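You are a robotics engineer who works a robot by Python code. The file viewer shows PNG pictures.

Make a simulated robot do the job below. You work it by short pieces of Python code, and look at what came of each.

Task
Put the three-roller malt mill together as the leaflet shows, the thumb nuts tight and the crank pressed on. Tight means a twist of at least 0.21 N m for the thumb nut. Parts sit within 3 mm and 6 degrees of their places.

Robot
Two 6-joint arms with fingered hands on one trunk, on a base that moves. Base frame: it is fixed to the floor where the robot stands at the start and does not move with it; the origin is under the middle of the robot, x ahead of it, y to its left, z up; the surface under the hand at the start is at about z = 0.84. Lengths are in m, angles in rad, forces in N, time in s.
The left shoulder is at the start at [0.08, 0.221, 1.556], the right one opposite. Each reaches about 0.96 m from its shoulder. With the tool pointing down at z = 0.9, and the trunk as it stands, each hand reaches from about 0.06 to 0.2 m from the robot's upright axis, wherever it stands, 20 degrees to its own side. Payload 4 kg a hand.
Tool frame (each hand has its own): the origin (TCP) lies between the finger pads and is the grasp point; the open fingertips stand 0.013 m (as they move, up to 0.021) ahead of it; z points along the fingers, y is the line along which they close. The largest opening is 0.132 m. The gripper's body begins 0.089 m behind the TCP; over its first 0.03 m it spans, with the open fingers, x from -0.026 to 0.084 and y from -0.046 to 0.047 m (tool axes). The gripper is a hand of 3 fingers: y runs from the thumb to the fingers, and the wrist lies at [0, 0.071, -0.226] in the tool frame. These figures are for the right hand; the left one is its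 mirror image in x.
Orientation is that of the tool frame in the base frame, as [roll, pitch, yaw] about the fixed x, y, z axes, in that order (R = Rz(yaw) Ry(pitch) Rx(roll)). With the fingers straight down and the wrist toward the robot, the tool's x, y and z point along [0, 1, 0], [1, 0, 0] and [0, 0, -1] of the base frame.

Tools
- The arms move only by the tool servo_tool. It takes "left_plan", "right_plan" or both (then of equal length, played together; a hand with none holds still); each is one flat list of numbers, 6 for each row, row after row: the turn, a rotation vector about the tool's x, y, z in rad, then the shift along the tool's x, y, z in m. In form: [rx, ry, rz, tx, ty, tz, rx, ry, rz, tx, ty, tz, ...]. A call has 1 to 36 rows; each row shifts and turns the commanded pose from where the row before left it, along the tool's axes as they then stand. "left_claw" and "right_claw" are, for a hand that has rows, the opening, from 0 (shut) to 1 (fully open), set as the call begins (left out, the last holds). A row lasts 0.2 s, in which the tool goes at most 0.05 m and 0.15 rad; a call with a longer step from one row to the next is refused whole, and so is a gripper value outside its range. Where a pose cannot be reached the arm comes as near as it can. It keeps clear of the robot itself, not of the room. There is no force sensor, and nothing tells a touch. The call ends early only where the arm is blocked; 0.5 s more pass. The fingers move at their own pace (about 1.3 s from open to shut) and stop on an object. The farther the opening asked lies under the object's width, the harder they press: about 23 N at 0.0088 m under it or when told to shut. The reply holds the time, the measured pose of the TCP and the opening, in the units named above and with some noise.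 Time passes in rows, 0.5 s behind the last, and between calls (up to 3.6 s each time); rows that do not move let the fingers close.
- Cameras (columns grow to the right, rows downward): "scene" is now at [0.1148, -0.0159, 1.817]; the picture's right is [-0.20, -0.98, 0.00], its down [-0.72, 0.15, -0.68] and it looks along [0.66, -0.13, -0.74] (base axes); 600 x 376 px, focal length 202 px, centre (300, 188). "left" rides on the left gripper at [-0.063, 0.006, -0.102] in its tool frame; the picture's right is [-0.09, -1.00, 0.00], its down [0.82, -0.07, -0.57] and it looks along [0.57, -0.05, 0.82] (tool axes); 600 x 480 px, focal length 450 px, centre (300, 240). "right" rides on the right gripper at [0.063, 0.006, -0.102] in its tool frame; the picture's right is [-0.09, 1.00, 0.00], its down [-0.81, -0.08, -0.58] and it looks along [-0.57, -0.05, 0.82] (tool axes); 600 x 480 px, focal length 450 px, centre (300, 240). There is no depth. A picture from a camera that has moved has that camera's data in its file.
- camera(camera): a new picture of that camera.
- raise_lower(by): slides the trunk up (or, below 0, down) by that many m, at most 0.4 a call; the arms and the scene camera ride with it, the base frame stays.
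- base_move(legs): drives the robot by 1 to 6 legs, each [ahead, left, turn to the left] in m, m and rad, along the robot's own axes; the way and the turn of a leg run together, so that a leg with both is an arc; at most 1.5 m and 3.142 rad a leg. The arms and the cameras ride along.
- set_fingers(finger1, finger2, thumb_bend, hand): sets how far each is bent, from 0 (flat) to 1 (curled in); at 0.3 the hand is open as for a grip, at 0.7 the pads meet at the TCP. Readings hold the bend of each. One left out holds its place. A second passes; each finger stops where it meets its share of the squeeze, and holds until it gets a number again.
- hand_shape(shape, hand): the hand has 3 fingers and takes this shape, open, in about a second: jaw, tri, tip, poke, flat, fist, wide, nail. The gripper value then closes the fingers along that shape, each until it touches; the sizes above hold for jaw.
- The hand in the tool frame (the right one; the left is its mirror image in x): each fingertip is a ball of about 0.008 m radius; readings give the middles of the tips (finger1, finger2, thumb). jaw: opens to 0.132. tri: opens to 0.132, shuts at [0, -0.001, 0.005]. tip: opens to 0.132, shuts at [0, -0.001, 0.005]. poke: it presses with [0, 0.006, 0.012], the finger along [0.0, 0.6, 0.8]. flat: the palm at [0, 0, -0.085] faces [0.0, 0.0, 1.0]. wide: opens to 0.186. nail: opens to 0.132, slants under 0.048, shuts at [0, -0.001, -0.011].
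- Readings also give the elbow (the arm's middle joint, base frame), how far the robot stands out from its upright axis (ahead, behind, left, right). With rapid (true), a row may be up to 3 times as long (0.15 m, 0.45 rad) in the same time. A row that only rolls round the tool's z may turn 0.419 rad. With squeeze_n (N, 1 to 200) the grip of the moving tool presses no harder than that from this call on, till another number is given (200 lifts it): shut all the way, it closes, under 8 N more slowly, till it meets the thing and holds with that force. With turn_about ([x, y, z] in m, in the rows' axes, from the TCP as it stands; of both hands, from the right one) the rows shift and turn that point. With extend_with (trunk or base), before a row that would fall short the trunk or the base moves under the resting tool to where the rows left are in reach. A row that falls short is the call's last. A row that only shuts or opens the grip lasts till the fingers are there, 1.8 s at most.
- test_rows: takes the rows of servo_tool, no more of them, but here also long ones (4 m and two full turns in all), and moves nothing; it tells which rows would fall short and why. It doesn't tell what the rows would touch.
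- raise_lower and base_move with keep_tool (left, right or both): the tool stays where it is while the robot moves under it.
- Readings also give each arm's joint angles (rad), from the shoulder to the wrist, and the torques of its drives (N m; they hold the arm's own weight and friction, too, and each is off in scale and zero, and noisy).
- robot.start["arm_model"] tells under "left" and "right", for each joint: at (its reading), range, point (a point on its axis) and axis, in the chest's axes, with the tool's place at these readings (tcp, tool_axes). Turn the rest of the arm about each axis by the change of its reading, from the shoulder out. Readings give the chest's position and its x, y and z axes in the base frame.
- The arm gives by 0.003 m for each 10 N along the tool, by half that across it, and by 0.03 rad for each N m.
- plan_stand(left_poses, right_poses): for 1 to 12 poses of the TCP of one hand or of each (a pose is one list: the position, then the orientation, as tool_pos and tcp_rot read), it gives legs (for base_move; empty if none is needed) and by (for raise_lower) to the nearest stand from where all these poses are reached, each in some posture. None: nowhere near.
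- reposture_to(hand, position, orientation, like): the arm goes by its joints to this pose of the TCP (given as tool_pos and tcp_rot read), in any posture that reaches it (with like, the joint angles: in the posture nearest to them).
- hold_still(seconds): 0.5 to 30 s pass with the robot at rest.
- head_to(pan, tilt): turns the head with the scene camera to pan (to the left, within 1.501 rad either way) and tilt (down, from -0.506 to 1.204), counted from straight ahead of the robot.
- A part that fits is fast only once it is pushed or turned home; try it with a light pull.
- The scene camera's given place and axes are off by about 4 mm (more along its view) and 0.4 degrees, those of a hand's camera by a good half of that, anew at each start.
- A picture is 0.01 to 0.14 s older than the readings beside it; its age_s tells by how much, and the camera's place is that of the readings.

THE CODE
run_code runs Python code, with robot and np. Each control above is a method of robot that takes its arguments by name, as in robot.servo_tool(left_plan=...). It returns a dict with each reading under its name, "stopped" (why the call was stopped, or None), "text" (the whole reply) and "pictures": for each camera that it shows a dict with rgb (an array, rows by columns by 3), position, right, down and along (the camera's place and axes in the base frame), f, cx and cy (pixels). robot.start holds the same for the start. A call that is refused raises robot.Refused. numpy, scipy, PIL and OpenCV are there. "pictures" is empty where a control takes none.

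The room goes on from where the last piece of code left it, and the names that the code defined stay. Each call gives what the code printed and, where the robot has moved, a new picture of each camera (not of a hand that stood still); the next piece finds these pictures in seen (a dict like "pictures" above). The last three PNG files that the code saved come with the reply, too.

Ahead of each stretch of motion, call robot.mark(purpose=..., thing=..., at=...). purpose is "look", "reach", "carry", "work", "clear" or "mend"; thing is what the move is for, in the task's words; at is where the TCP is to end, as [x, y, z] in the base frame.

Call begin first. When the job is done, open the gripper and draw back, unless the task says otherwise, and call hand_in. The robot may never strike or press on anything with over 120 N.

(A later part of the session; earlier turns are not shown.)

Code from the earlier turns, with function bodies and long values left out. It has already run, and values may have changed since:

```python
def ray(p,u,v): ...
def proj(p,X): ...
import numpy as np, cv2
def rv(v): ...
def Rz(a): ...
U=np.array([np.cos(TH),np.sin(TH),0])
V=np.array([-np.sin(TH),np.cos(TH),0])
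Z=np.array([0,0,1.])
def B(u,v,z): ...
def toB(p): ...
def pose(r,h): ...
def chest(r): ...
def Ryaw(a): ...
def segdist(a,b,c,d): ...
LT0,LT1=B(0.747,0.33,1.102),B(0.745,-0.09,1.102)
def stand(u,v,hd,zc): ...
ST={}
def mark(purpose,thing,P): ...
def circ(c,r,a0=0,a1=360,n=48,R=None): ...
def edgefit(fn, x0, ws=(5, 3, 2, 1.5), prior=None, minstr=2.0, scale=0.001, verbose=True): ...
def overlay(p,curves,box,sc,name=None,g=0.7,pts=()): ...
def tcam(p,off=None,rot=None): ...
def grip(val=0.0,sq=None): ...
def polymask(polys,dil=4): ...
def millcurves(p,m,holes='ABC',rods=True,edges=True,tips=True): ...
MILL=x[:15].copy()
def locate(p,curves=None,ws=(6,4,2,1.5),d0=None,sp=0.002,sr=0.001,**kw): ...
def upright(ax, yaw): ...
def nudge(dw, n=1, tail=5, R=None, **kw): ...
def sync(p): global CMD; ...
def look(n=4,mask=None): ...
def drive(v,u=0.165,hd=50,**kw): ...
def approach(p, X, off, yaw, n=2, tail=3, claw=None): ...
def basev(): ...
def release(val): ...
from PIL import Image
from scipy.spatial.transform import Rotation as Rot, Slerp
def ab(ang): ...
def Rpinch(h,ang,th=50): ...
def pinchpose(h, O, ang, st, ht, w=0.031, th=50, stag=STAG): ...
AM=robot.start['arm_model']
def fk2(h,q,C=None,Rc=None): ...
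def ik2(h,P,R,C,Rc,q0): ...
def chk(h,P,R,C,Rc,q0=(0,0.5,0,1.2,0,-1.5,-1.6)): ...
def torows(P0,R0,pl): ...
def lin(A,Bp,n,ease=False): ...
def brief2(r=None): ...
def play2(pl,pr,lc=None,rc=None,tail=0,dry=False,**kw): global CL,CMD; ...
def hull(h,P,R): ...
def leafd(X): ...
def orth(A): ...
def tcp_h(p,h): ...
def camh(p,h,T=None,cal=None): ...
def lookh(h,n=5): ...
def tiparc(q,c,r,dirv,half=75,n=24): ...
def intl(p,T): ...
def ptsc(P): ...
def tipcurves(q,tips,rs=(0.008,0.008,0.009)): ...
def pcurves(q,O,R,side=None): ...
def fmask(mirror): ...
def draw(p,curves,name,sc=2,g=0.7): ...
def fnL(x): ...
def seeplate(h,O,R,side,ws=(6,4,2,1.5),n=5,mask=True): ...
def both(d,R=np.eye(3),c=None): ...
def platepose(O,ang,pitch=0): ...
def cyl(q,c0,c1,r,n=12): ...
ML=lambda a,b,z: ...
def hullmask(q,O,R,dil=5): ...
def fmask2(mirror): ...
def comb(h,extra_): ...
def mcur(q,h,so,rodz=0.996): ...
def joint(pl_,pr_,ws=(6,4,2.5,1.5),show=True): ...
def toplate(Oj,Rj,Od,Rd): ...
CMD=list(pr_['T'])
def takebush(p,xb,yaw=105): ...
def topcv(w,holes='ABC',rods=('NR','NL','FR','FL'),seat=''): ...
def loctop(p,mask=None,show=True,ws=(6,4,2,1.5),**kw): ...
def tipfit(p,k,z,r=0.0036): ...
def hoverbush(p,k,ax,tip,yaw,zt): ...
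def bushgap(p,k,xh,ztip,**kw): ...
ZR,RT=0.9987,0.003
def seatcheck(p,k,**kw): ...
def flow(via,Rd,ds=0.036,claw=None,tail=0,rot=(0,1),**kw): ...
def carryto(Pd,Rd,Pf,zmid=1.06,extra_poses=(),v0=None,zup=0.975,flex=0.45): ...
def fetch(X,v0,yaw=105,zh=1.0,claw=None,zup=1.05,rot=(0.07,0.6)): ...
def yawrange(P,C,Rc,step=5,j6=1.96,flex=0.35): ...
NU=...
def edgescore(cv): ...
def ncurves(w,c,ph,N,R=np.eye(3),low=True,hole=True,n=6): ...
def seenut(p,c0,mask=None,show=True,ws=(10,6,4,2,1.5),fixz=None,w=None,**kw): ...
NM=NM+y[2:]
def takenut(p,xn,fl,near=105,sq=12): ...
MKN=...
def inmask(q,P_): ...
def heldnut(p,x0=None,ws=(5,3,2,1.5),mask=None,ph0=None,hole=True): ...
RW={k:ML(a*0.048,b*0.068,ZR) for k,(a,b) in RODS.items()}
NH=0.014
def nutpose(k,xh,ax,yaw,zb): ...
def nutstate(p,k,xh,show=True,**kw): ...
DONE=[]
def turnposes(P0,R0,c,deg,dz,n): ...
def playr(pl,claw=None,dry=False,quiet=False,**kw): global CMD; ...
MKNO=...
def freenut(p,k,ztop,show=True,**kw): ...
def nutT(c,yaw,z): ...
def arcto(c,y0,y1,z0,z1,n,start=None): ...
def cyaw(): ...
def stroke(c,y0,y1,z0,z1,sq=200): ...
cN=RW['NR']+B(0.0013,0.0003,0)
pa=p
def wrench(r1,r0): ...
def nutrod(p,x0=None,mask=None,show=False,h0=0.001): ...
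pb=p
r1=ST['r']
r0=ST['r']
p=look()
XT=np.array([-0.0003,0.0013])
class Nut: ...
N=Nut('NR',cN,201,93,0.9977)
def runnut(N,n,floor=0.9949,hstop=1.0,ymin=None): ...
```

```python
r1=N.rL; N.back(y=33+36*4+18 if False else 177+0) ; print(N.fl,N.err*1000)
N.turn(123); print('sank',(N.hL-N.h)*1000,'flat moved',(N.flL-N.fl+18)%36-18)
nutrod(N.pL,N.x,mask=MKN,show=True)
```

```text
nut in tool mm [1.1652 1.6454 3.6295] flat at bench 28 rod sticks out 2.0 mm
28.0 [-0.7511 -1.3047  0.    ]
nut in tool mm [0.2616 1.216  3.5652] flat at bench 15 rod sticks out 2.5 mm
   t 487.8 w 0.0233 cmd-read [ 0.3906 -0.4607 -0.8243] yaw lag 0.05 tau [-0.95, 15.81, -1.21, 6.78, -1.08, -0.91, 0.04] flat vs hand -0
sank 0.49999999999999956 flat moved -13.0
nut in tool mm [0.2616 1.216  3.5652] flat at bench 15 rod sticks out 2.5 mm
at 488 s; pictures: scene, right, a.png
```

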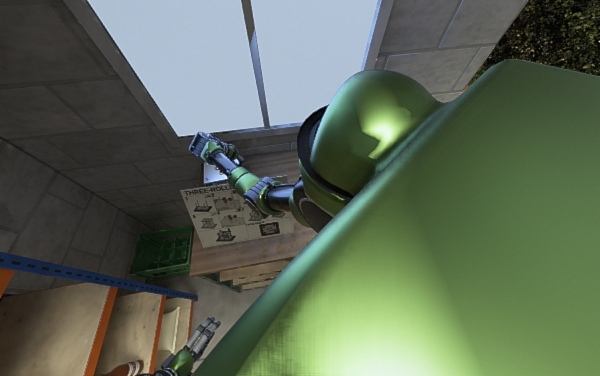

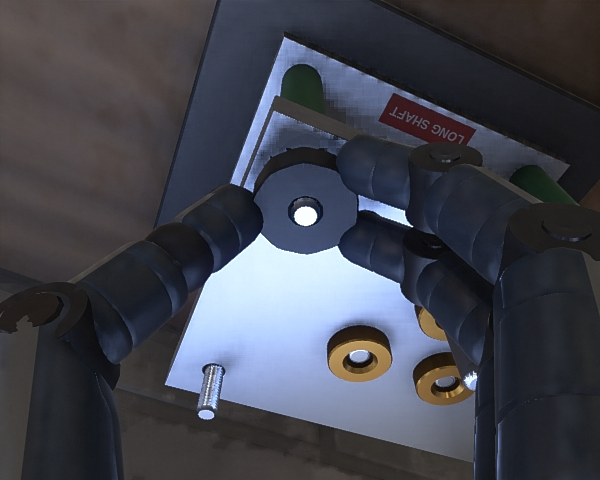

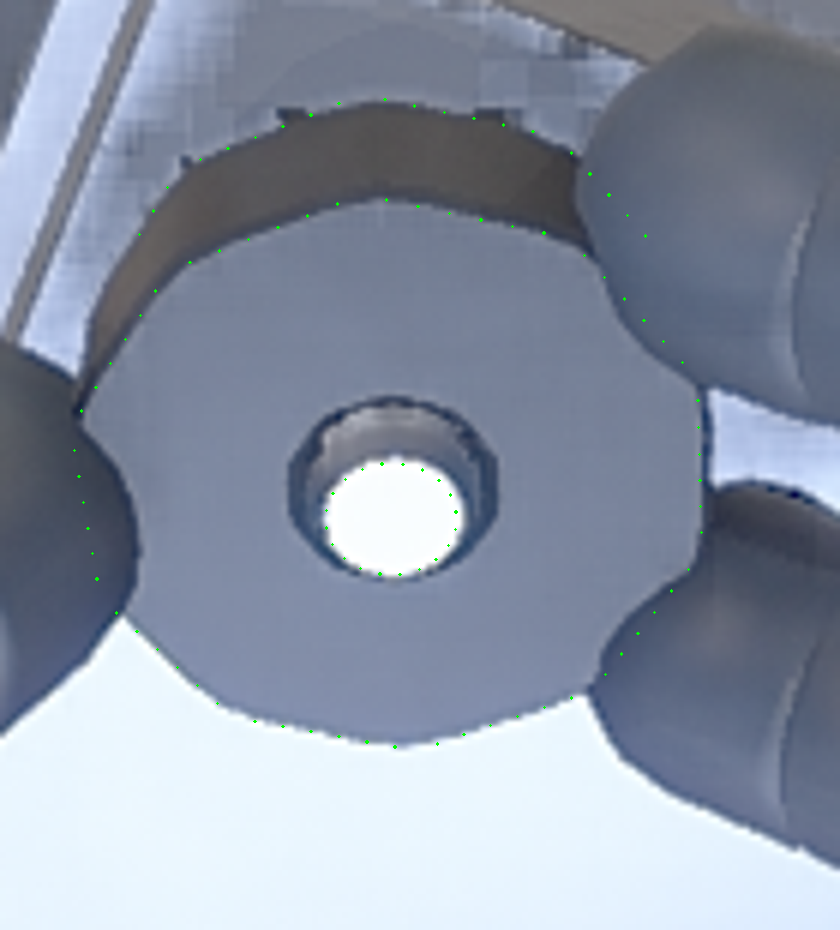

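```python
def runnut(N,n,floor=0.9949,hstop=1.0,ymin=87,ymax=202):
    for i in range(n):
        N.z=max(floor,N.z-0.00038)
        yh=N.flL+36*np.floor((ymax+4-N.flL)/36); yh=min(yh,ymax)
        N.back(yh); h0=N.h
        # end the stroke so that a flat comes to ymax again
        tgt=(N.fl-(ymax-2))%36; turn=tgt+2+36*np.floor((yh-ymin-tgt-2)/36); y1=yh-turn
        N.eH+=0.4*N.err; N.eL+=0.2*N.err
        N.turn(y1); d=N.dL*[1,1,0]; N.eL-=0.5*d*(np.linalg.norm(d)>0.0007)
        slip=(N.flL-(N.fl-turn)+18)%36-18; print('      %d->%d sank %.1f mm, slip %.0f deg'%(yh,y1,(N.hL-h0)*1000,slip))
        if N.hL-h0<0.0001 or abs(slip)>11 or N.hL>hstop: print('stop'); return False
    return True
N.z=0.9962
runnut(N,6)
```

```text
nut in tool mm [0.7794 1.5783 3.088 ] flat at bench 14 rod sticks out 2.3 mm
nut in tool mm [-0.0064  1.4484  2.8091] flat at bench 20 rod sticks out 2.7 mm
   t 494.8 w 0.0241 cmd-read [ 0.1427 -0.143  -0.54  ] yaw lag -0.03 tau [0.46, 17.26, -1.39, 6.36, -1.17, -1.26, 0.17] flat vs hand 1
      195->91 sank 0.4 mm, slip 2 deg
nut in tool mm [0.3002 0.9154 2.8346] flat at bench 22 rod sticks out 2.7 mm
nut in tool mm [-0.4836  1.4355  3.223 ] flat at bench 18 rod sticks out 3.1 mm
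   t 502.9 w 0.0241 cmd-read [ 0.7136  0.0169 -1.5897] yaw lag -0.10 tau [0.37, 16.88, -1.17, 6.08, -1.03, -1.52, 0.13] flat vs hand 2
      200->88 sank 0.4 mm, slip 0 deg
nut in tool mm [-0.4755  0.7004  3.4213] flat at bench 17 rod sticks out 3.1 mm
nut in tool mm [-1.4597  1.734   3.0347] flat at bench 26 rod sticks out 3.3 mm
   t 510.3 w 0.0221 cmd-read [ 1.696  -0.0808 -0.772 ] yaw lag -0.24 tau [0.71, 18.31, -1.1, 7.08, -1.36, -0.51, 0.5] flat vs hand 7
      198->91 sank 0.2 mm, slip 8 deg
nut in tool mm [-0.7528  1.1983  3.5722] flat at bench 21 rod sticks out 3.5 mm
nut in tool mm [-0.9516  1.3293  3.7059] flat at bench 19 rod sticks out 3.9 mm
   t 517.8 w 0.0206 cmd-read [ 0.2829 -0.2681 -1.6072] yaw lag -0.26 tau [-1.66, 17.2, -1.35, 6.32, -0.33, -1.17, 0.09] flat vs hand 0
      202->91 sank 0.4 mm, slip 1 deg
nut in tool mm [0.928  0.9772 4.3741] flat at bench 21 rod sticks out 3.9 mm
nut in tool mm [0.7583 1.7453 4.1076] flat at bench 22 rod sticks out 4.3 mm
   t 525.3 w 0.0234 cmd-read [-2.1308 -0.381  -2.0086] yaw lag -0.28 tau [-1.05, 16.58, -1.11, 5.93, -0.51, -1.69, -0.06] flat vs hand 6
      199->88 sank 0.4 mm, slip 4 deg
nut in tool mm [0.1868 0.895  5.0362] flat at bench 23 rod sticks out 4.2 mm
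nut in tool mm [-0.4765  1.4159  4.7292] flat at bench 24 rod sticks out 4.6 mm
   t 532.9 w 0.022 cmd-read [ 0.4352 -0.733  -2.0236] yaw lag -0.13 tau [0.37, 18.43, -1.13, 6.88, -1.24, -0.67, 0.43] flat vs hand 7
      202->89 sank 0.4 mm, slip 6 deg
at 533 s; pictures: scene, right
```

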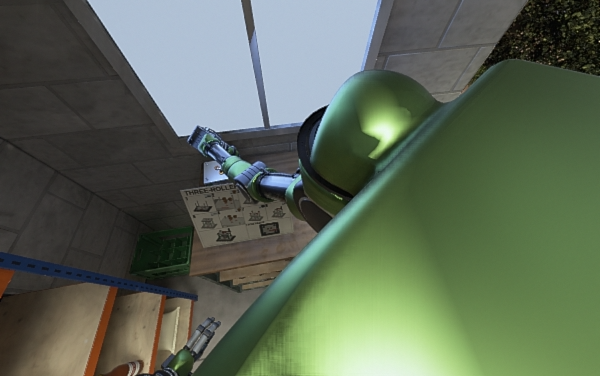

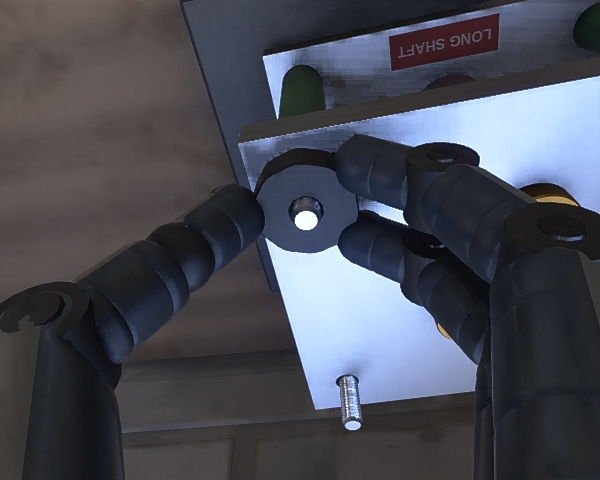

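```python
def torows(P0,R0,pl):
    o=[]
    for P,R in pl:
        w=np.round(Rot.from_matrix(R0.T@R).as_rotvec(),4); d=np.round(R0.T@(P-P0),4); o+=list(w)+list(d); P0,R0=P0+R0@d,R0@Rot.from_rotvec(w).as_matrix()
    return [float(x) for x in o]
def _back(s,y=None,first=True):
    global CMD
    y=s.yh if y is None else y; mark('work','thumb nut',s.T(y,s.z)[0])
    r=playr(([tuple(CMD)] if first else [])+s.arc(cyaw(),y,CMD[0][2],s.z,0.21,True),claw=0.28,quiet=True,rapid=True)
    p=look(4); s.x,s.fl,s.h=nutrod(p,s.x); s.pH=p; s.rH=r; d=CMD[0]-p['T'][0]; print('   open: cmd-read',toB(d)*1000,'z read %.4f'%p['T'][0][2],'tau',r['right_joint torques'])
    if abs(d[2])>0.0008: CMD[0]=CMD[0]-[0,0,0.7*d[2]]
    e=p['T'][1]@np.r_[s.x[:2]-XT,0]; e[2]=0; s.err=e; return p
def _turn(s,y1=None,sq=200):
    y1=s.yl if y1 is None else y1; y0=cyaw(); z0=CMD[0][2]; z1=max(min(z0,s.floor),z0-0.00125*abs(y1-y0)/360); mark('work','thumb nut',s.T(y1,z1)[0])
    r=playr([tuple(CMD)]+s.arc(y0,y1,z0,z1,0.146),claw=0,quiet=True,squeeze_n=sq)
    p=look(4); x,fl,h=nutrod(p,s.x,mask=MKN); d=CMD[0]-p['T'][0]; yr=np.degrees(np.arctan2(p['T'][1][:,1]@V,p['T'][1][:,1]@U))
    print('   t',r['time_s'],'w',r['right_grip_width'],'cmd-read',toB(d)*1000,'yaw lag %.2f'%((yr-y1+180)%360-180),'tau',r['right_joint torques'],'flat vs hand %.0f'%((fl-yr+18)%36-18))
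    s.pL=p; s.rL=r; s.hL=h; s.dL=d; s.flL=fl; s.log.append((h,fl)); return p
Nut.back=_back; Nut.turn=_turn; Nut.floor=0.9944
CMD[0]=CMD[0]+[0,0,0.0018]
runnut(N,2,floor=0.9946)
```

```text
nut in tool mm [-1.0992  1.9197  3.6909] flat at bench 23 rod sticks out 4.6 mm
   open: cmd-read [-0.4342  0.8059 -0.9835] z read 0.9956 tau [-1.64, 12.8, -1.29, 7.21, 0.11, 0.4, 0.18]
nut in tool mm [-1.6758  1.8911  3.2023] flat at bench 15 rod sticks out 5.0 mm
   t 540.9 w 0.023 cmd-read [0.9577 0.0482 1.9274] yaw lag -0.15 tau [-0.35, 17.91, -1.44, 6.82, -0.8, -0.35, 0.42] flat vs hand -2
      202->89 sank 0.4 mm, slip -3 deg
nut in tool mm [-0.3753  1.4434  3.8329] flat at bench 16 rod sticks out 4.9 mm
   open: cmd-read [ 0.1229  0.8642 -0.8709] z read 0.9955 tau [-1.84, 13.09, -1.62, 7.33, -0.01, 0.22, 0.18]
nut in tool mm [-1.6889  1.7935  3.446 ] flat at bench 24 rod sticks out 5.4 mm
   t 548.1 w 0.0232 cmd-read [ 1.66   -0.0066  0.2933] yaw lag -0.16 tau [-0.71, 17.3, -1.45, 6.39, -0.61, -0.42, 0.44] flat vs hand 7
      195->89 sank 0.5 mm, slip 6 deg
at 548 s; pictures: scene
```

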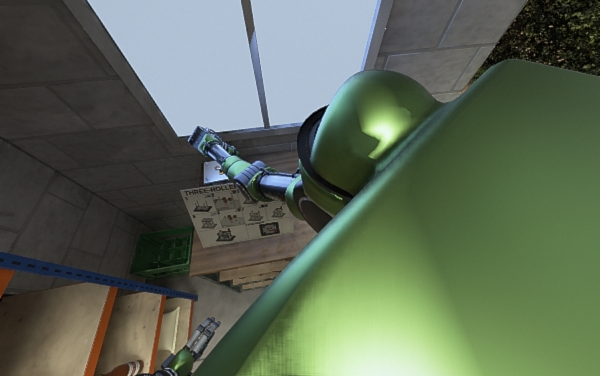

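```python
Nut.floor=0.9938
runnut(N,3,floor=0.9941); nutrod(N.pL,N.x,mask=MKN,show=True)
```

```text
nut in tool mm [-0.5094  0.6393  1.3028] flat at bench 9 rod sticks out 5.4 mm
   open: cmd-read [0.5855 1.6655 1.8812] z read 0.9923 tau [-1.41, 12.6, -1.23, 7.71, 0.04, 0.4, 0.22]
nut in tool mm [-3.3814  1.7123  1.9401] flat at bench 10 rod sticks out 5.6 mm
   t 555.9 w 0.0216 cmd-read [ 2.1124  1.6095 -0.245 ] yaw lag 0.10 tau [-0.2, 19.08, -1.05, 7.74, -1.15, 0.28, 0.7] flat vs hand 15
      202->103 sank 0.2 mm, slip -8 deg
nut in tool mm [-0.5807  1.739   3.5368] flat at bench 11 rod sticks out 5.4 mm
   open: cmd-read [-0.7451  1.1172 -0.8807] z read 0.9950 tau [-1.18, 12.63, -1.0, 7.51, -0.02, 0.37, 0.23]
nut in tool mm [-0.6532  1.3828  3.4599] flat at bench 19 rod sticks out 8.8 mm
   t 563.3 w 0.0168 cmd-read [6.4404 0.5187 1.7146] yaw lag 0.39 tau [1.2, 21.93, -0.74, 9.11, -1.62, 2.18, 1.48] flat vs hand 2
      190->89 sank 3.4 mm, slip 1 deg
nut in tool mm [0.4515 1.5159 3.8339] flat at bench 10 rod sticks out 5.4 mm
   open: cmd-read [-0.067   0.4779 -1.0368] z read 0.9951 tau [-1.7, 13.35, -0.89, 7.76, 0.03, 0.34, 0.27]
nut in tool mm [1.2634 0.2323 6.3169] flat at bench 23 rod sticks out 8.9 mm
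   t 571.0 w 0.0181 cmd-read [2.373  3.2244 0.9132] yaw lag 0.09 tau [-1.66, 19.18, -1.36, 8.42, -0.37, 0.93, 0.98] flat vs hand -4
      199->99 sank 3.5 mm, slip 5 deg
nut in tool mm [1.2634 0.2323 6.3169] flat at bench 23 rod sticks out 8.9 mm
at 571 s; pictures: scene, right, a.png
```

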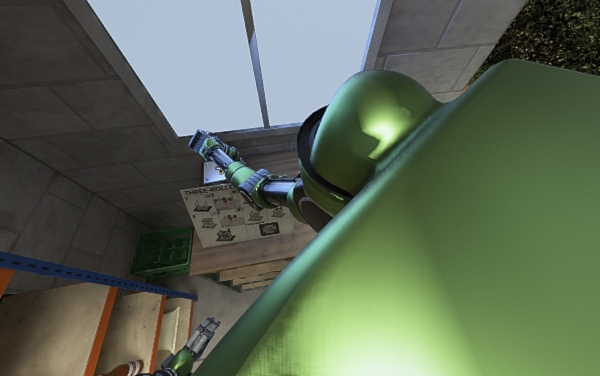

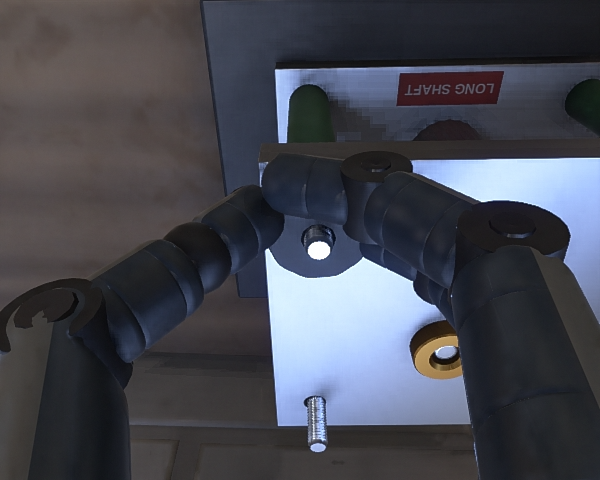

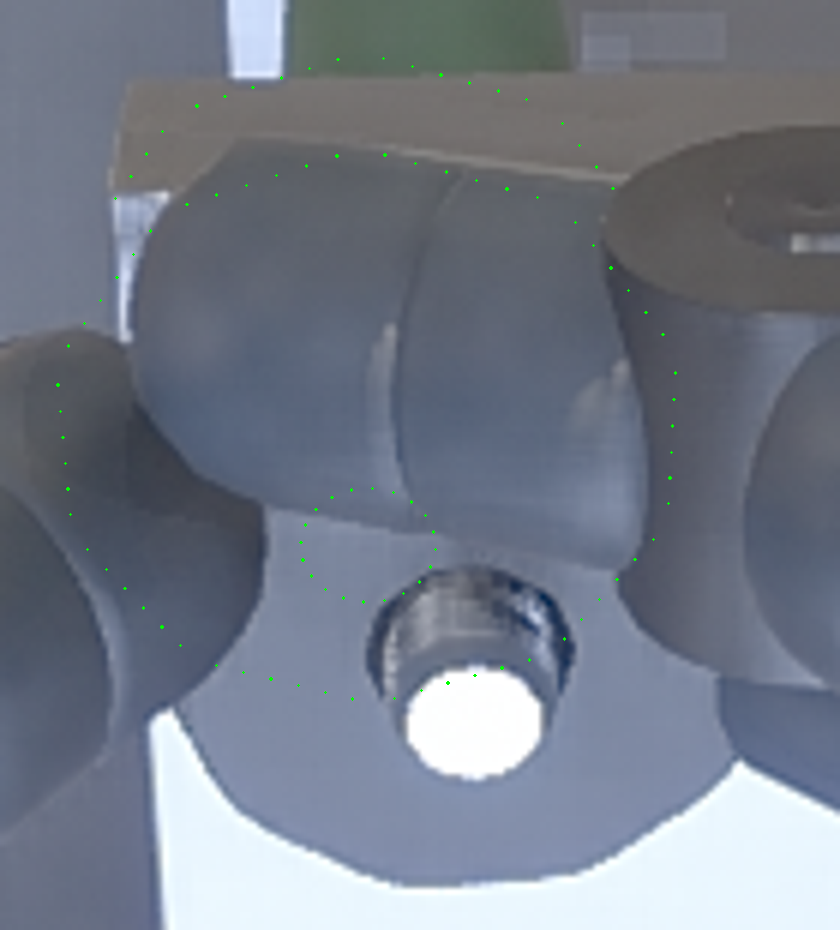

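```python
def yawof(R): return np.degrees(np.arctan2(R[:,1]@V,R[:,1]@U))%360
FMW=polymask([[(290,195),(225,175),(125,232),(50,275),(0,275),(0,480),(135,480),(125,365),(215,290),(290,250)],[(255,165),(285,125),(510,135),(600,190),(600,480),(445,480),(450,350),(380,290),(300,292),(245,250),(245,140)]],4)
def viewyaw(p):
    q=dict(p); q['mask']=FMW; import io,contextlib
    cv=lambda w:topcv(w,holes='',rods=())+[c for c in millcurves(w,MILL,holes='',rods=False,tips=False)]
    with contextlib.redirect_stdout(io.StringIO()): locate(q,lambda w:topcv(w,holes='',rods=()),sr=0.0007)
    return yawof(q['Tv'][1])
p1=look(12); r1=ST['r']; release(0.28); r0=ST['r']; p0=look(12)
print('yaw read loaded/free %.3f %.3f ; seen %.3f %.3f'%(yawof(p1['T'][1]),yawof(p0['T'][1]),viewyaw(p1),viewyaw(p0)),'shift',toB(p1['T'][0]-p0['T'][0])*1000); wrench(r1,r0)
print([round(yawof(look(1)['T'][1]),3) for i in range(6)])
xq,fl,hh=nutrod(p0,show=True); print('cmd-read',toB(CMD[0]-p0['T'][0])*1000)
```

```text
t 572.6 stopped None TCP [0.8762 0.1372 0.9939] yaw 99.0 z [-0.0054 -0.0106] w 0.037 | base [ 0.1627 -0.0773] hd 50.2 zc 1.5225
  q [0.229, 0.661, 0.0, 0.932, -0.649, -1.904, -1.203] tau [-9.07, 20.59, -1.48, 9.12, 3.05, 2.54, 1.02]
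yaw read loaded/free 99.091 99.074 ; seen 99.315 99.212 shift [-0.8275  6.261  -0.7947]
hand pushes with N (bench) [  1.4796 -15.3127   4.9279] torque [-0.0717 -0.0534 -0.018 ] sd z 0.10
[np.float64(99.074), np.float64(99.074), np.float64(99.074), np.float64(99.074), np.float64(99.074), np.float64(99.074)]
nut in tool mm [-2.3231  0.2187  2.9746] flat at bench 22 rod sticks out 2.5 mm
cmd-read [1.5455 9.4854 0.1184]
at 573 s; pictures: scene, right, a.png
```

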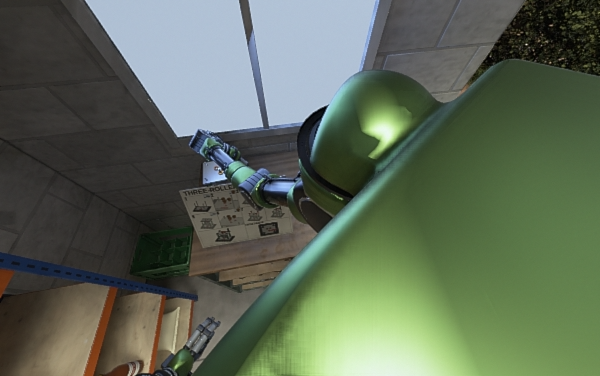

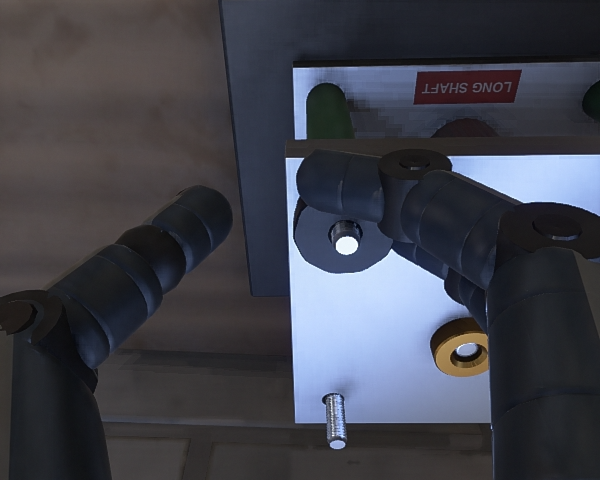

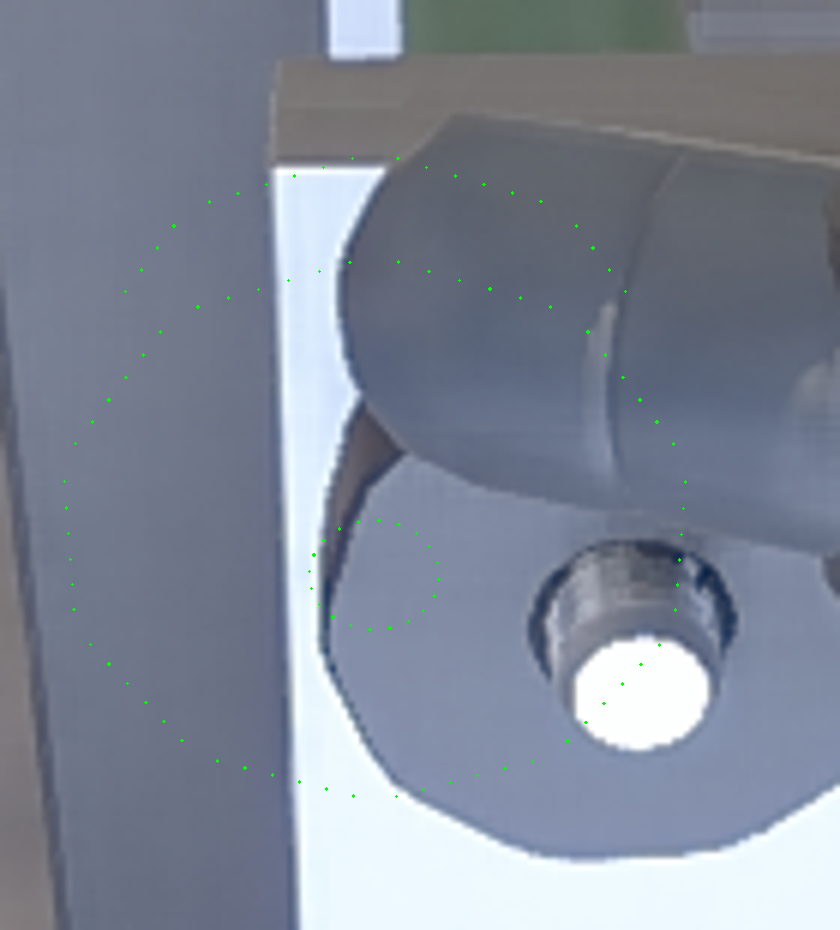

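```python
print(r1['right_fingertips'],r1['right_bend']); print(r0['right_fingertips'],r0['right_bend'])
q=tcam(p0); o_,d_=ray(q,346.5,245.3); zt=p0['T'][0][2]-0.0005-ZR; print('rod end in tool',(o_+d_*(zt-o_[2])/d_[2])*1000)
q=tcam(p1); o_,d_=ray(q,319,250.3); zt=p1['T'][0][2]-0.0005-ZR; print('before release',(o_+d_*(zt-o_[2])/d_[2])*1000)
print(toB(N.eH)*1000,toB(N.eL)*1000,toB(CMD[0]),toB(p0['T'][0]),toB(RW['NR']))
Image.fromarray((255*(np.clip(p0['rgb'],0,255)/255)**0.45).astype(np.uint8)[110:350,180:520]).resize((1190,840),Image.BICUBIC).save('a.png')
```

```text
[[0.0114, 0.0, -0.0023], [-0.0115, 0.0231, 0.0056], [-0.0001, -0.0134, 0.0018]] [0.75, 0.61, 0.65]
[[0.0118, 0.0079, -0.0005], [-0.0122, 0.0333, 0.0064], [-0.0001, -0.0272, 0.0038]] [0.72, 0.55, 0.58]
rod end in tool [-6.211  11.8386 -4.8399]
before release [-6.6079  4.3024 -5.6346]
[0.5664 1.6261 0.    ] [-6.5939 -3.0808  0.    ] [0.8772 0.1477 0.9945] [0.8757 0.1382 0.9944] [0.8807 0.1503 0.9987]
at 573 s; pictures: a.png
```

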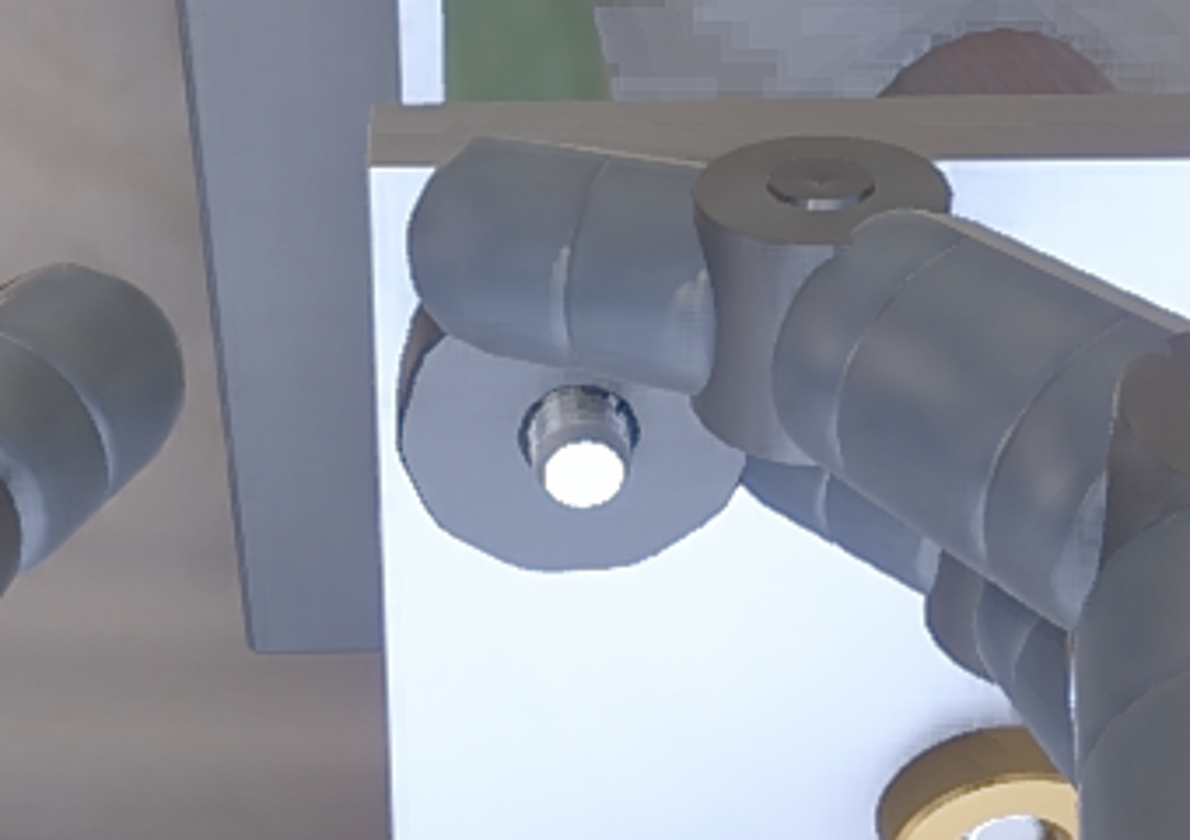

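```python
N.eH=B(0.0,0.0022,0); N.eL=B(0.0,-0.0005,0); N.z=0.9945
P0,R0=CMD; up=[(P0+[0,0,0.0045],R0),(P0+[0,0,0.009],R0),(P0+[0,0,0.011],R0)]
Pt,Rt_=N.T(154,N.z); mid=N.T(135,N.z+0.011)
mark('mend','thumb nut',Pt)
playr(up+lin(up[-1],mid,5)+lin(mid,(Pt,Rt_),4))
print(ST['r']['right_fingertips'])
p0=look(6); xq,fl,hh=nutrod(p0,show=True); print('cmd-read',toB(CMD[0]-p0['T'][0])*1000,'yaw',yawof(p0['T'][1]),viewyaw(p0))
```

```text
t 575.7 stopped None TCP [0.8839 0.1504 0.9929] yaw 154.0 z [-0.0055  0.0016] w 0.0378 | base [ 0.1639 -0.072 ] hd 50.3 zc 1.5214
  q [0.225, 0.468, 0.0, 1.258, -0.618, -1.405, -2.032] tau [-1.01, 13.98, -1.34, 7.15, -0.27, 0.09, 0.16]
[[0.0118, 0.0272, 0.0054], [-0.0126, 0.0265, 0.0059], [-0.0001, -0.0272, 0.0038]]
nut in tool mm [-0.2468  1.1975  1.8378] flat at bench 7 rod sticks out 5.4 mm
cmd-read [0.6872 0.7164 1.6227] yaw 154.0279442632705 154.08351987803871
at 576 s; pictures: scene, right, a.png
```

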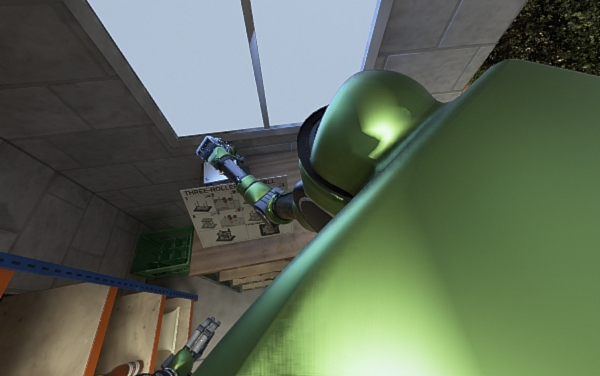

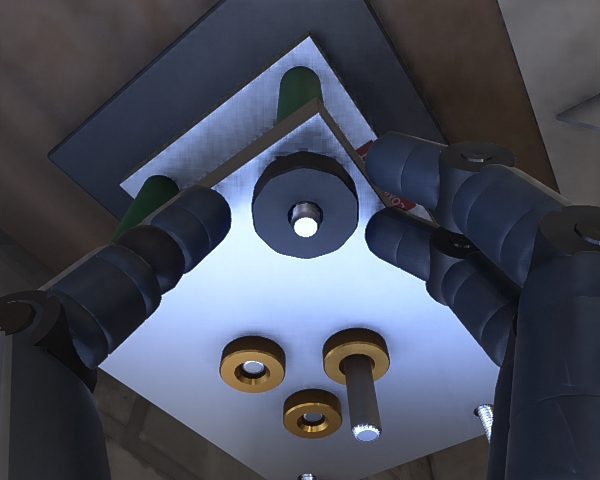

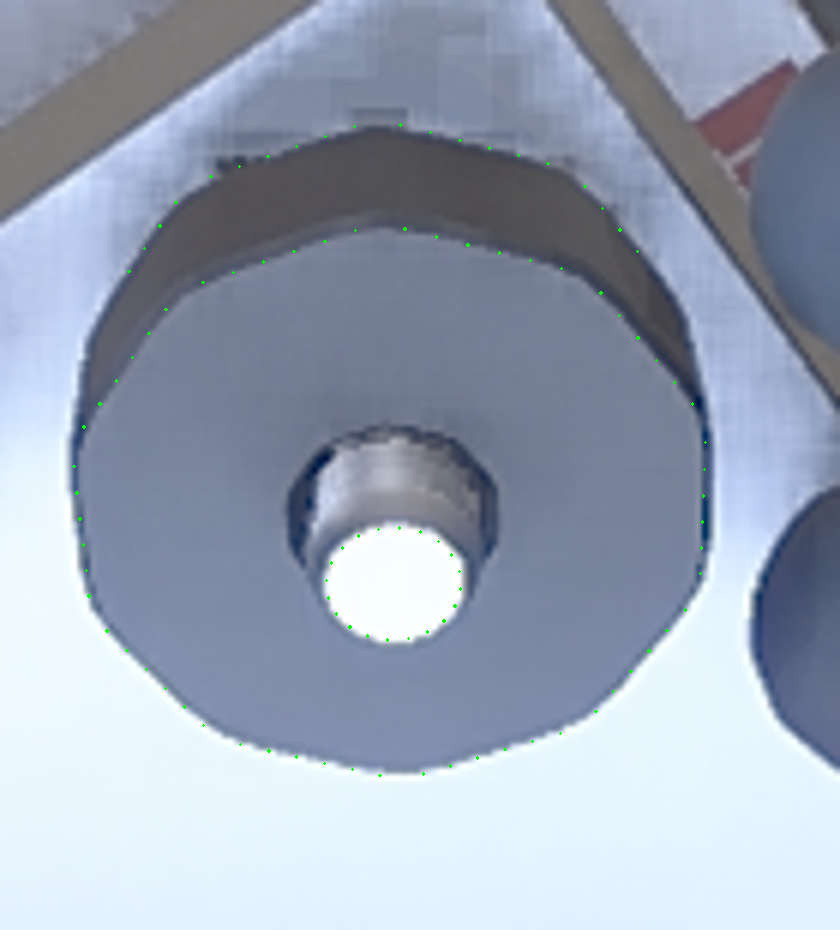

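```python
def tw(tag,y):
    p=look(6); import io,contextlib
    with contextlib.redirect_stdout(io.StringIO()): x,fl,h=nutrod(p,xq,mask=MKN if ST['r']['right_grip_width']<0.03 else MKNO)
    r=ST['r']; print(tag,'lag read %.2f seen %.2f'%(yawof(p['T'][1])-y,viewyaw(p)-y),'nut',np.round(x*1000,1),'flat %.0f h %.1f'%(fl,h*1000),'d',np.round(toB(CMD[0]-p['T'][0])*1000,1),'tau',r['right_joint torques'],'tips y',[t_[1] for t_ in r['right_fingertips']])
    return p,r,x
c_=CMD[0]+CMD[1]@np.array([-0.0003,0.0008,0]); y=154; tw('open',y)
mark('work','thumb nut',CMD[0])
playr([tuple(CMD)],claw=0,quiet=True,squeeze_n=200); tw('grip',y); hist=[]
for d in (9,7,7):
    playr(turnposes(*CMD,c_,-d,0,2),quiet=True); y-=d; hist.append(tw('turn %d'%(154-y),y))
    if abs(hist[-1][2][0])>0.003: break
```

```text
open lag read 0.03 seen 0.08 nut [-0.2  1.2  1.8] flat 7 h 5.4 d [0.7 0.7 1.6] tau [-1.01, 13.98, -1.34, 7.15, -0.27, 0.09, 0.16] tips y [0.0272, 0.0265, -0.0272]
grip lag read -0.08 seen -0.03 nut [-0.6  0.9  1.6] flat 9 h 5.6 d [1.1 0.9 2.1] tau [-2.64, 16.1, -0.82, 8.06, -0.63, 0.3, 0.27] tips y [0.0179, 0.0181, -0.0191]
turn 9 lag read 0.18 seen 0.26 nut [-0.9  0.7  2.5] flat 10 h 5.7 d [0.5 0.8 1.4] tau [-1.86, 17.43, -1.35, 8.4, -0.82, 0.22, 0.51] tips y [0.0179, 0.0181, -0.0191]
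turn 16 lag read 0.38 seen 0.46 nut [-0.5  1.   1.7] flat 6 h 6.0 d [1.8 1.4 1.7] tau [-1.3, 18.02, -1.24, 8.09, -0.46, 0.55, 0.79] tips y [0.0171, 0.0181, -0.0191]
turn 23 lag read 0.87 seen 0.91 nut [-0.8  0.5  2.3] flat 7 h 5.6 d [0.8 0.4 1.4] tau [-1.51, 18.03, -1.34, 8.18, -0.73, 0.38, 0.9] tips y [0.0171, 0.0182, -0.0191]
at 580 s; pictures: scene, right
```

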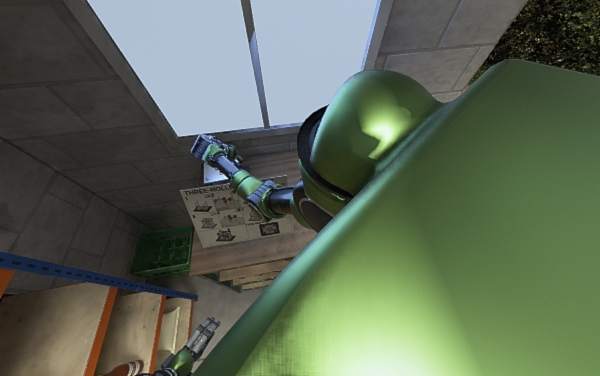

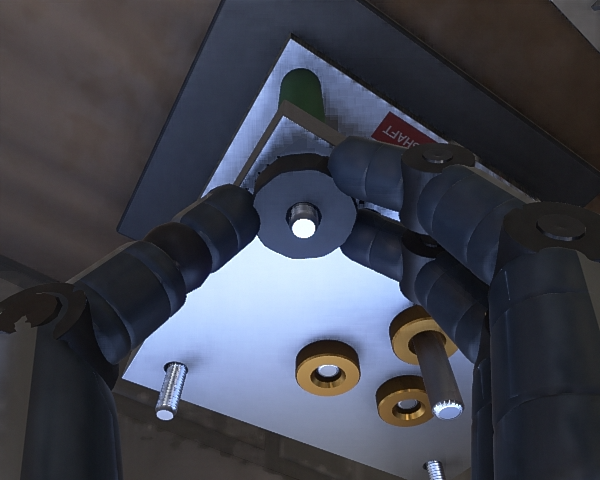

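```python
mark('clear','thumb nut',CMD[0])
r1=ST['r']; release(0.28); wrench(r1,ST['r']); tw('open',y); DONE.append('NR')
def yrange(k,v0,u=0.165,z=0.997):
    C,Rc=stand(u,v0,50,1.5225); q=np.array([0.5,0.7,0,0.9,-0.3,-1.2,-2.6]); ok=[]
    for y_ in range(210,40,-3):
        q,e=ik2('right',*nutT(RW[k],y_,z),C,Rc,q); _,_,pts=fk2('right',q,C,Rc)
        if e<2e-4 and q[6]>-2.94 and q[5]>-1.97 and q[3]>0.42 and segdist(pts[3],pts[5],LT0,LT1)>0.075: ok.append(y_)
    return (max(ok),min(ok),len(ok)*3) if ok else None
for k,vs in (('NL',(0.02,0.04,0.06,0.08)),('FL',(0.18,0.2,0.22,0.24,0.26)),('FR',(0.08,0.1,0.13,0.16,0.2))):
    print(k,[(v0,yrange(k,v0)) for v0 in vs])
CLp=pose(ST['r'],'left'); print(toB(CLp[0]),ST['r']['stands out'])
```

```text
t 582.1 stopped None TCP [0.883  0.1507 0.9941] yaw 131.1 z [ 0.0015 -0.0048] w 0.036 | base [ 0.1639 -0.0718] hd 50.3 zc 1.5216
  q [0.209, 0.553, 0.0, 1.121, -0.702, -1.616, -1.674] tau [-1.87, 14.53, -1.29, 6.85, -0.46, -0.06, 0.26]
hand pushes with N (bench) [2.8557 1.8509 2.3166] torque [-0.0199  0.0153 -0.4593] sd z 0.10
open lag read 0.09 seen 0.10 nut [0.6 0.9 2.4] flat 7 h 5.3 d [0.3 0.8 0.4] tau [-1.87, 14.53, -1.29, 6.85, -0.46, -0.06, 0.26] tips y [0.0264, 0.0268, -0.0267]
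NL [(0.02, (204, 81, 126)), (0.04, (204, 84, 123)), (0.06, (201, 90, 114)), (0.08, (201, 93, 111))]
FL [(0.18, (189, 81, 111)), (0.2, (186, 75, 114)), (0.22, (186, 66, 123)), (0.24, (183, 57, 129)), (0.26, (180, 51, 132))]
FR [(0.08, (186, 78, 111)), (0.1, (183, 72, 114)), (0.13, (180, 63, 120)), (0.16, (177, 54, 126)), (0.2, (174, 45, 132))]
[0.2628 0.2151 1.005 ] [0.693, 0.29, 0.297, 0.479]
at 582 s; pictures: scene, right
```

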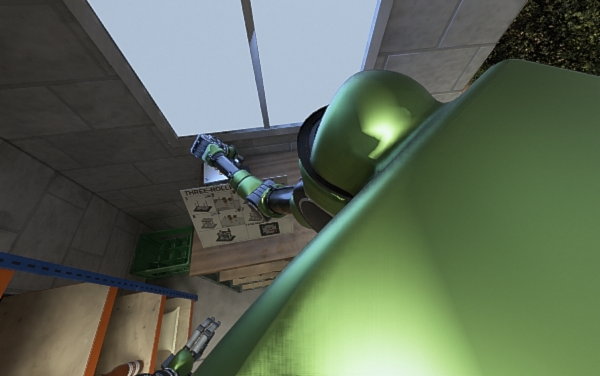

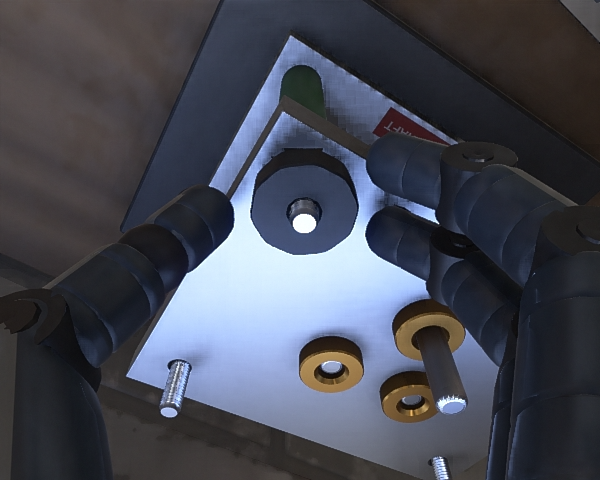

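```python
NOFF=np.array([0,0.0016,0.0018])
def fetchnut(X,v0=None,yaw=110,zh=0.902):
    mark('reach','thumb nut',X); b0=toB(CMD[0]); dv=0 if v0 is None else v0-basev(); bx=toB(X)-[0,dv,0]
    via=[b0,[b0[0],b0[1],1.038],[max(b0[0],0.895)-0.3*max(0,b0[0]-0.92),b0[1]-0.08,1.05]]
    if bx[1]<-0.25: via.append([0.89,-0.17,1.04])
    if v0 is None:
        flow(via+[[bx[0]+0.005,bx[1]+0.03,0.985],[bx[0],bx[1],zh]],Ryaw(yaw),claw=0.35,tail=2,rot=(0.08,0.7)); p=look()
    else:
        flow(via+[[bx[0],bx[1],0.99]],Ryaw(yaw),claw=0.35,rot=(0.08,0.7)); p=drive(v0)
        xn,tn,fl=seenut(p,X,show=False,fixz=0.870,ws=(12,8,4,2,1.5))
        y_=fl+36*np.round((yaw-fl)/36); approach(p,xn,(0,0.0016,0.03),y_,tail=2); p=look(); X=xn
    return (p,)+seenut(p,X)
sync(look())
p,xn,tn,fl=fetchnut(NU['n2'])
```

```text
rows 26 leaflet clearance 0.133 min flex 1.13
t 588.1 stopped None TCP [ 0.8153 -0.5331  0.8999] yaw 109.9 z [0.0028 0.007 ] w 0.0454 | base [ 0.1643 -0.0751] hd 50.3 zc 1.524
  q [1.536, 0.382, 0.0, 1.115, -0.44, -0.93, -2.412] tau [-2.08, 13.75, -1.3, 7.08, -0.28, 0.11, 0.25]
edgefit n 104 med|r| 0.25 p90 0.81 sd(mm) [0.12 0.03 0.24]
nut [ 0.8187 -0.5323  0.8705] flat at bench 34 contrast 33.4/22.6 in tool mm [-2.5175 -0.4496 29.0158]
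at 588 s; pictures: scene, right, a.png
```

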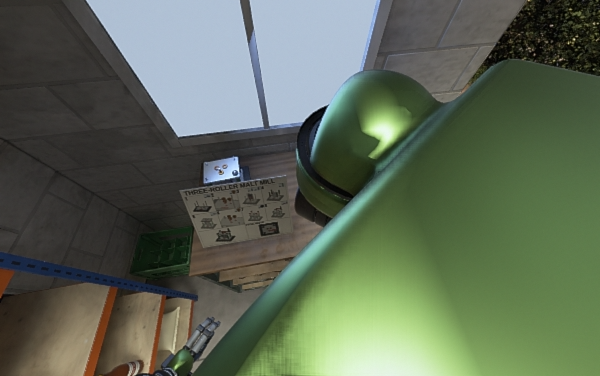

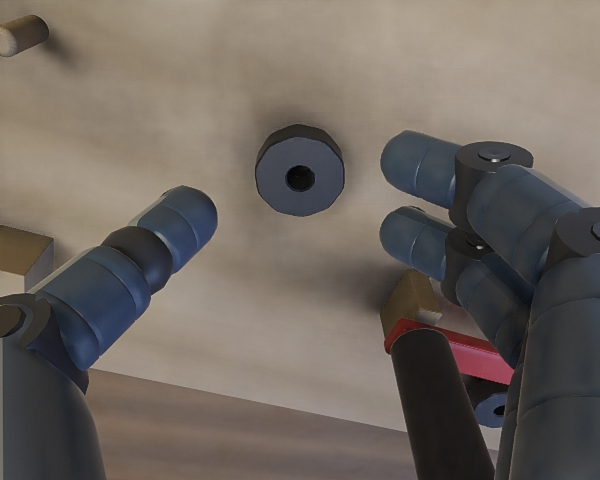

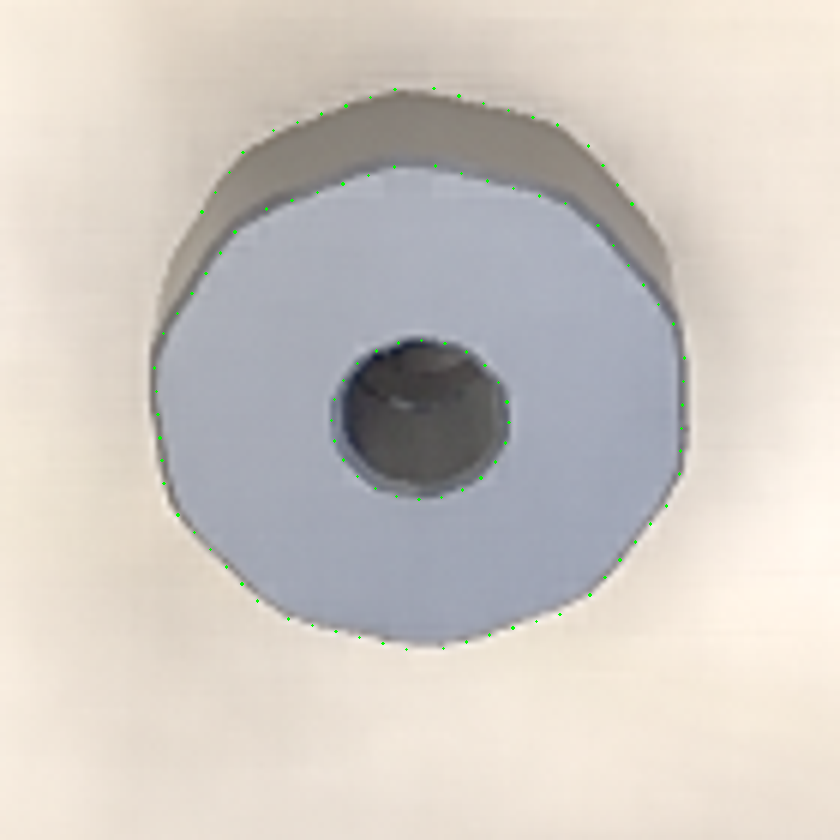

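```python
def takenut(p,xn,fl,near=112,sq=12):
    yaw=fl+36*np.round((near-fl)/36); mark('reach','thumb nut',xn)
    approach(p,xn,NOFF,yaw)
    p=look(); x2,t2,f2=seenut(p,xn,show=False)
    if not (abs(t2[0])<0.0016 and abs(t2[1]-NOFF[1])<0.0025 and abs(t2[2]-NOFF[2])<0.002):
        approach(p,x2,NOFF,yaw); p=look(); x2,t2,f2=seenut(p,x2,show=False)
    grip(0,sq)
    mark('carry','thumb nut',CMD[0]+[0,0,0.02])
    nudge((0,0,0.02),n=4,tail=0)
    p=look(); print(ST['r']['right_fingertips']); return (p,)+heldnut(p,np.r_[t2,0,0],ws=(8,5,3,2,1.5))
def halfax(ax):
    a=np.r_[0.4*ax[:2],-1]; return a/np.linalg.norm(a)
def nutpose(k,xh,ax,yaw,zb):
    Rd=upright(halfax(ax),yaw); return np.r_[RW[k][:2],zb]-Rd@(xh[:3]-ax*NH),Rd
p,xh,ax,ph=takenut(p,xn,fl)
assert abs(xh[0])<0.003 and np.linalg.norm(ax[:2])<0.09
Pd,Rd=nutpose('FL',xh,ax,184,ZR+0.036)
mark('carry','thumb nut',Pd-[0,0,0.05])
p=carryto(Pd,Rd,Pd,v0=0.21,zmid=1.055)
xh,ax,ph,bt=nutstate(p,'FL',xh)
```

```text
rows 5 leaflet clearance 0.278 min flex 0.99
t 589.1 stopped None TCP [ 0.8195 -0.532   0.8724] yaw 105.8 z [0.0012 0.003 ] w 0.0454 | base [ 0.1641 -0.075 ] hd 50.3 zc 1.524
  q [1.524, 0.424, 0.0, 0.97, -0.524, -0.876, -2.26] tau [-1.75, 13.63, -1.27, 6.77, -0.26, 0.24, 0.21]
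edgefit n 104 med|r| 0.24 p90 0.61 sd(mm) [0.1  0.03 0.17]
nut [ 0.8196 -0.5318  0.8701] flat at bench 36 contrast 32.1/18.2 in tool mm [-0.1478  0.4538  2.0373]
t 590.8 stopped None TCP [ 0.8196 -0.532   0.8721] yaw 105.8 z [0.0012 0.003 ] w 0.024 | base [ 0.1644 -0.0751] hd 50.3 zc 1.524
  q [1.524, 0.424, 0.0, 0.97, -0.524, -0.876, -2.26] tau [-2.0, 13.57, -1.03, 7.08, -0.2, 0.15, 0.23]
  tips [[0.0123, 0.0191, 0.005], [-0.0119, 0.0188, 0.0048], [-0.0002, -0.0174, 0.0027]] [0.63, 0.63, 0.63]
t 592.2 stopped None TCP [ 0.8185 -0.5321  0.8918] yaw 105.3 z [0.     0.0037] w 0.0238 | base [ 0.1643 -0.0751] hd 50.3 zc 1.524
  q [1.524, 0.408, 0.0, 1.054, -0.503, -0.939, -2.293] tau [-2.25, 13.44, -1.21, 7.03, -0.32, 0.13, 0.23]
[[0.0123, 0.0191, 0.005], [-0.0119, 0.0188, 0.0048], [-0.0002, -0.0174, 0.0027]]
edgefit n 89 med|r| 0.27 p90 0.78 sd(mm) [0.   0.03 0.05 0.15 0.09]
held nut top mm [-0.3103  2.0236  0.6196] tilt deg [0.033  3.0411] flat off 7 contrast 32.1/16.2
rows 20 leaflet clearance 0.137 min flex 1.17
t 597.2 stopped None TCP [0.9669 0.0083 1.0476] yaw -176.3 z [-0.0247  0.0004] w 0.0226 | base [ 0.1654 -0.0737] hd 50.3 zc 1.5225
  q [0.585, 0.461, 0.0, 1.431, -0.148, -1.232, -2.909] tau [-1.46, 14.07, -1.14, 7.11, 0.05, 0.34, 0.21]
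t 600.0 stopped None TCP [0.9646 0.2889 1.0484] yaw -176.4 z [-0.0248  0.0024] w 0.0226 | base [0.1637 0.2081] hd 50.2 zc 1.5227
  q [0.585, 0.461, 0.0, 1.435, -0.147, -1.234, -2.911] tau [-2.06, 14.65, -1.37, 7.05, -0.08, 0.4, 0.2]
edgefit n 96 med|r| 0.84 p90 1.61 sd(mm) [0.15 0.05 0.27 0.21 0.  ]
held nut top mm [-1.0637  0.9615  2.4807] tilt deg [2.6978 2.0909] flat off -8 contrast 4.6/3.4
edgefit n 59 med|r| 0.23 p90 0.55 sd(mm) [0.18 0.22 0.25 1.13 0.85 0.44]
locate d(mm,bench) [-0.1038 -0.2727 -1.682 ] rot [-0.0011  0.0211 -0.0027]
nut bottom vs rod end [-1.3064 -3.244  31.4204] above plate 51.6 axis [ 0.6223 -2.8986] cmd-read [0. 0. 0.]
at 600 s; pictures: scene, right, left, a.png
```

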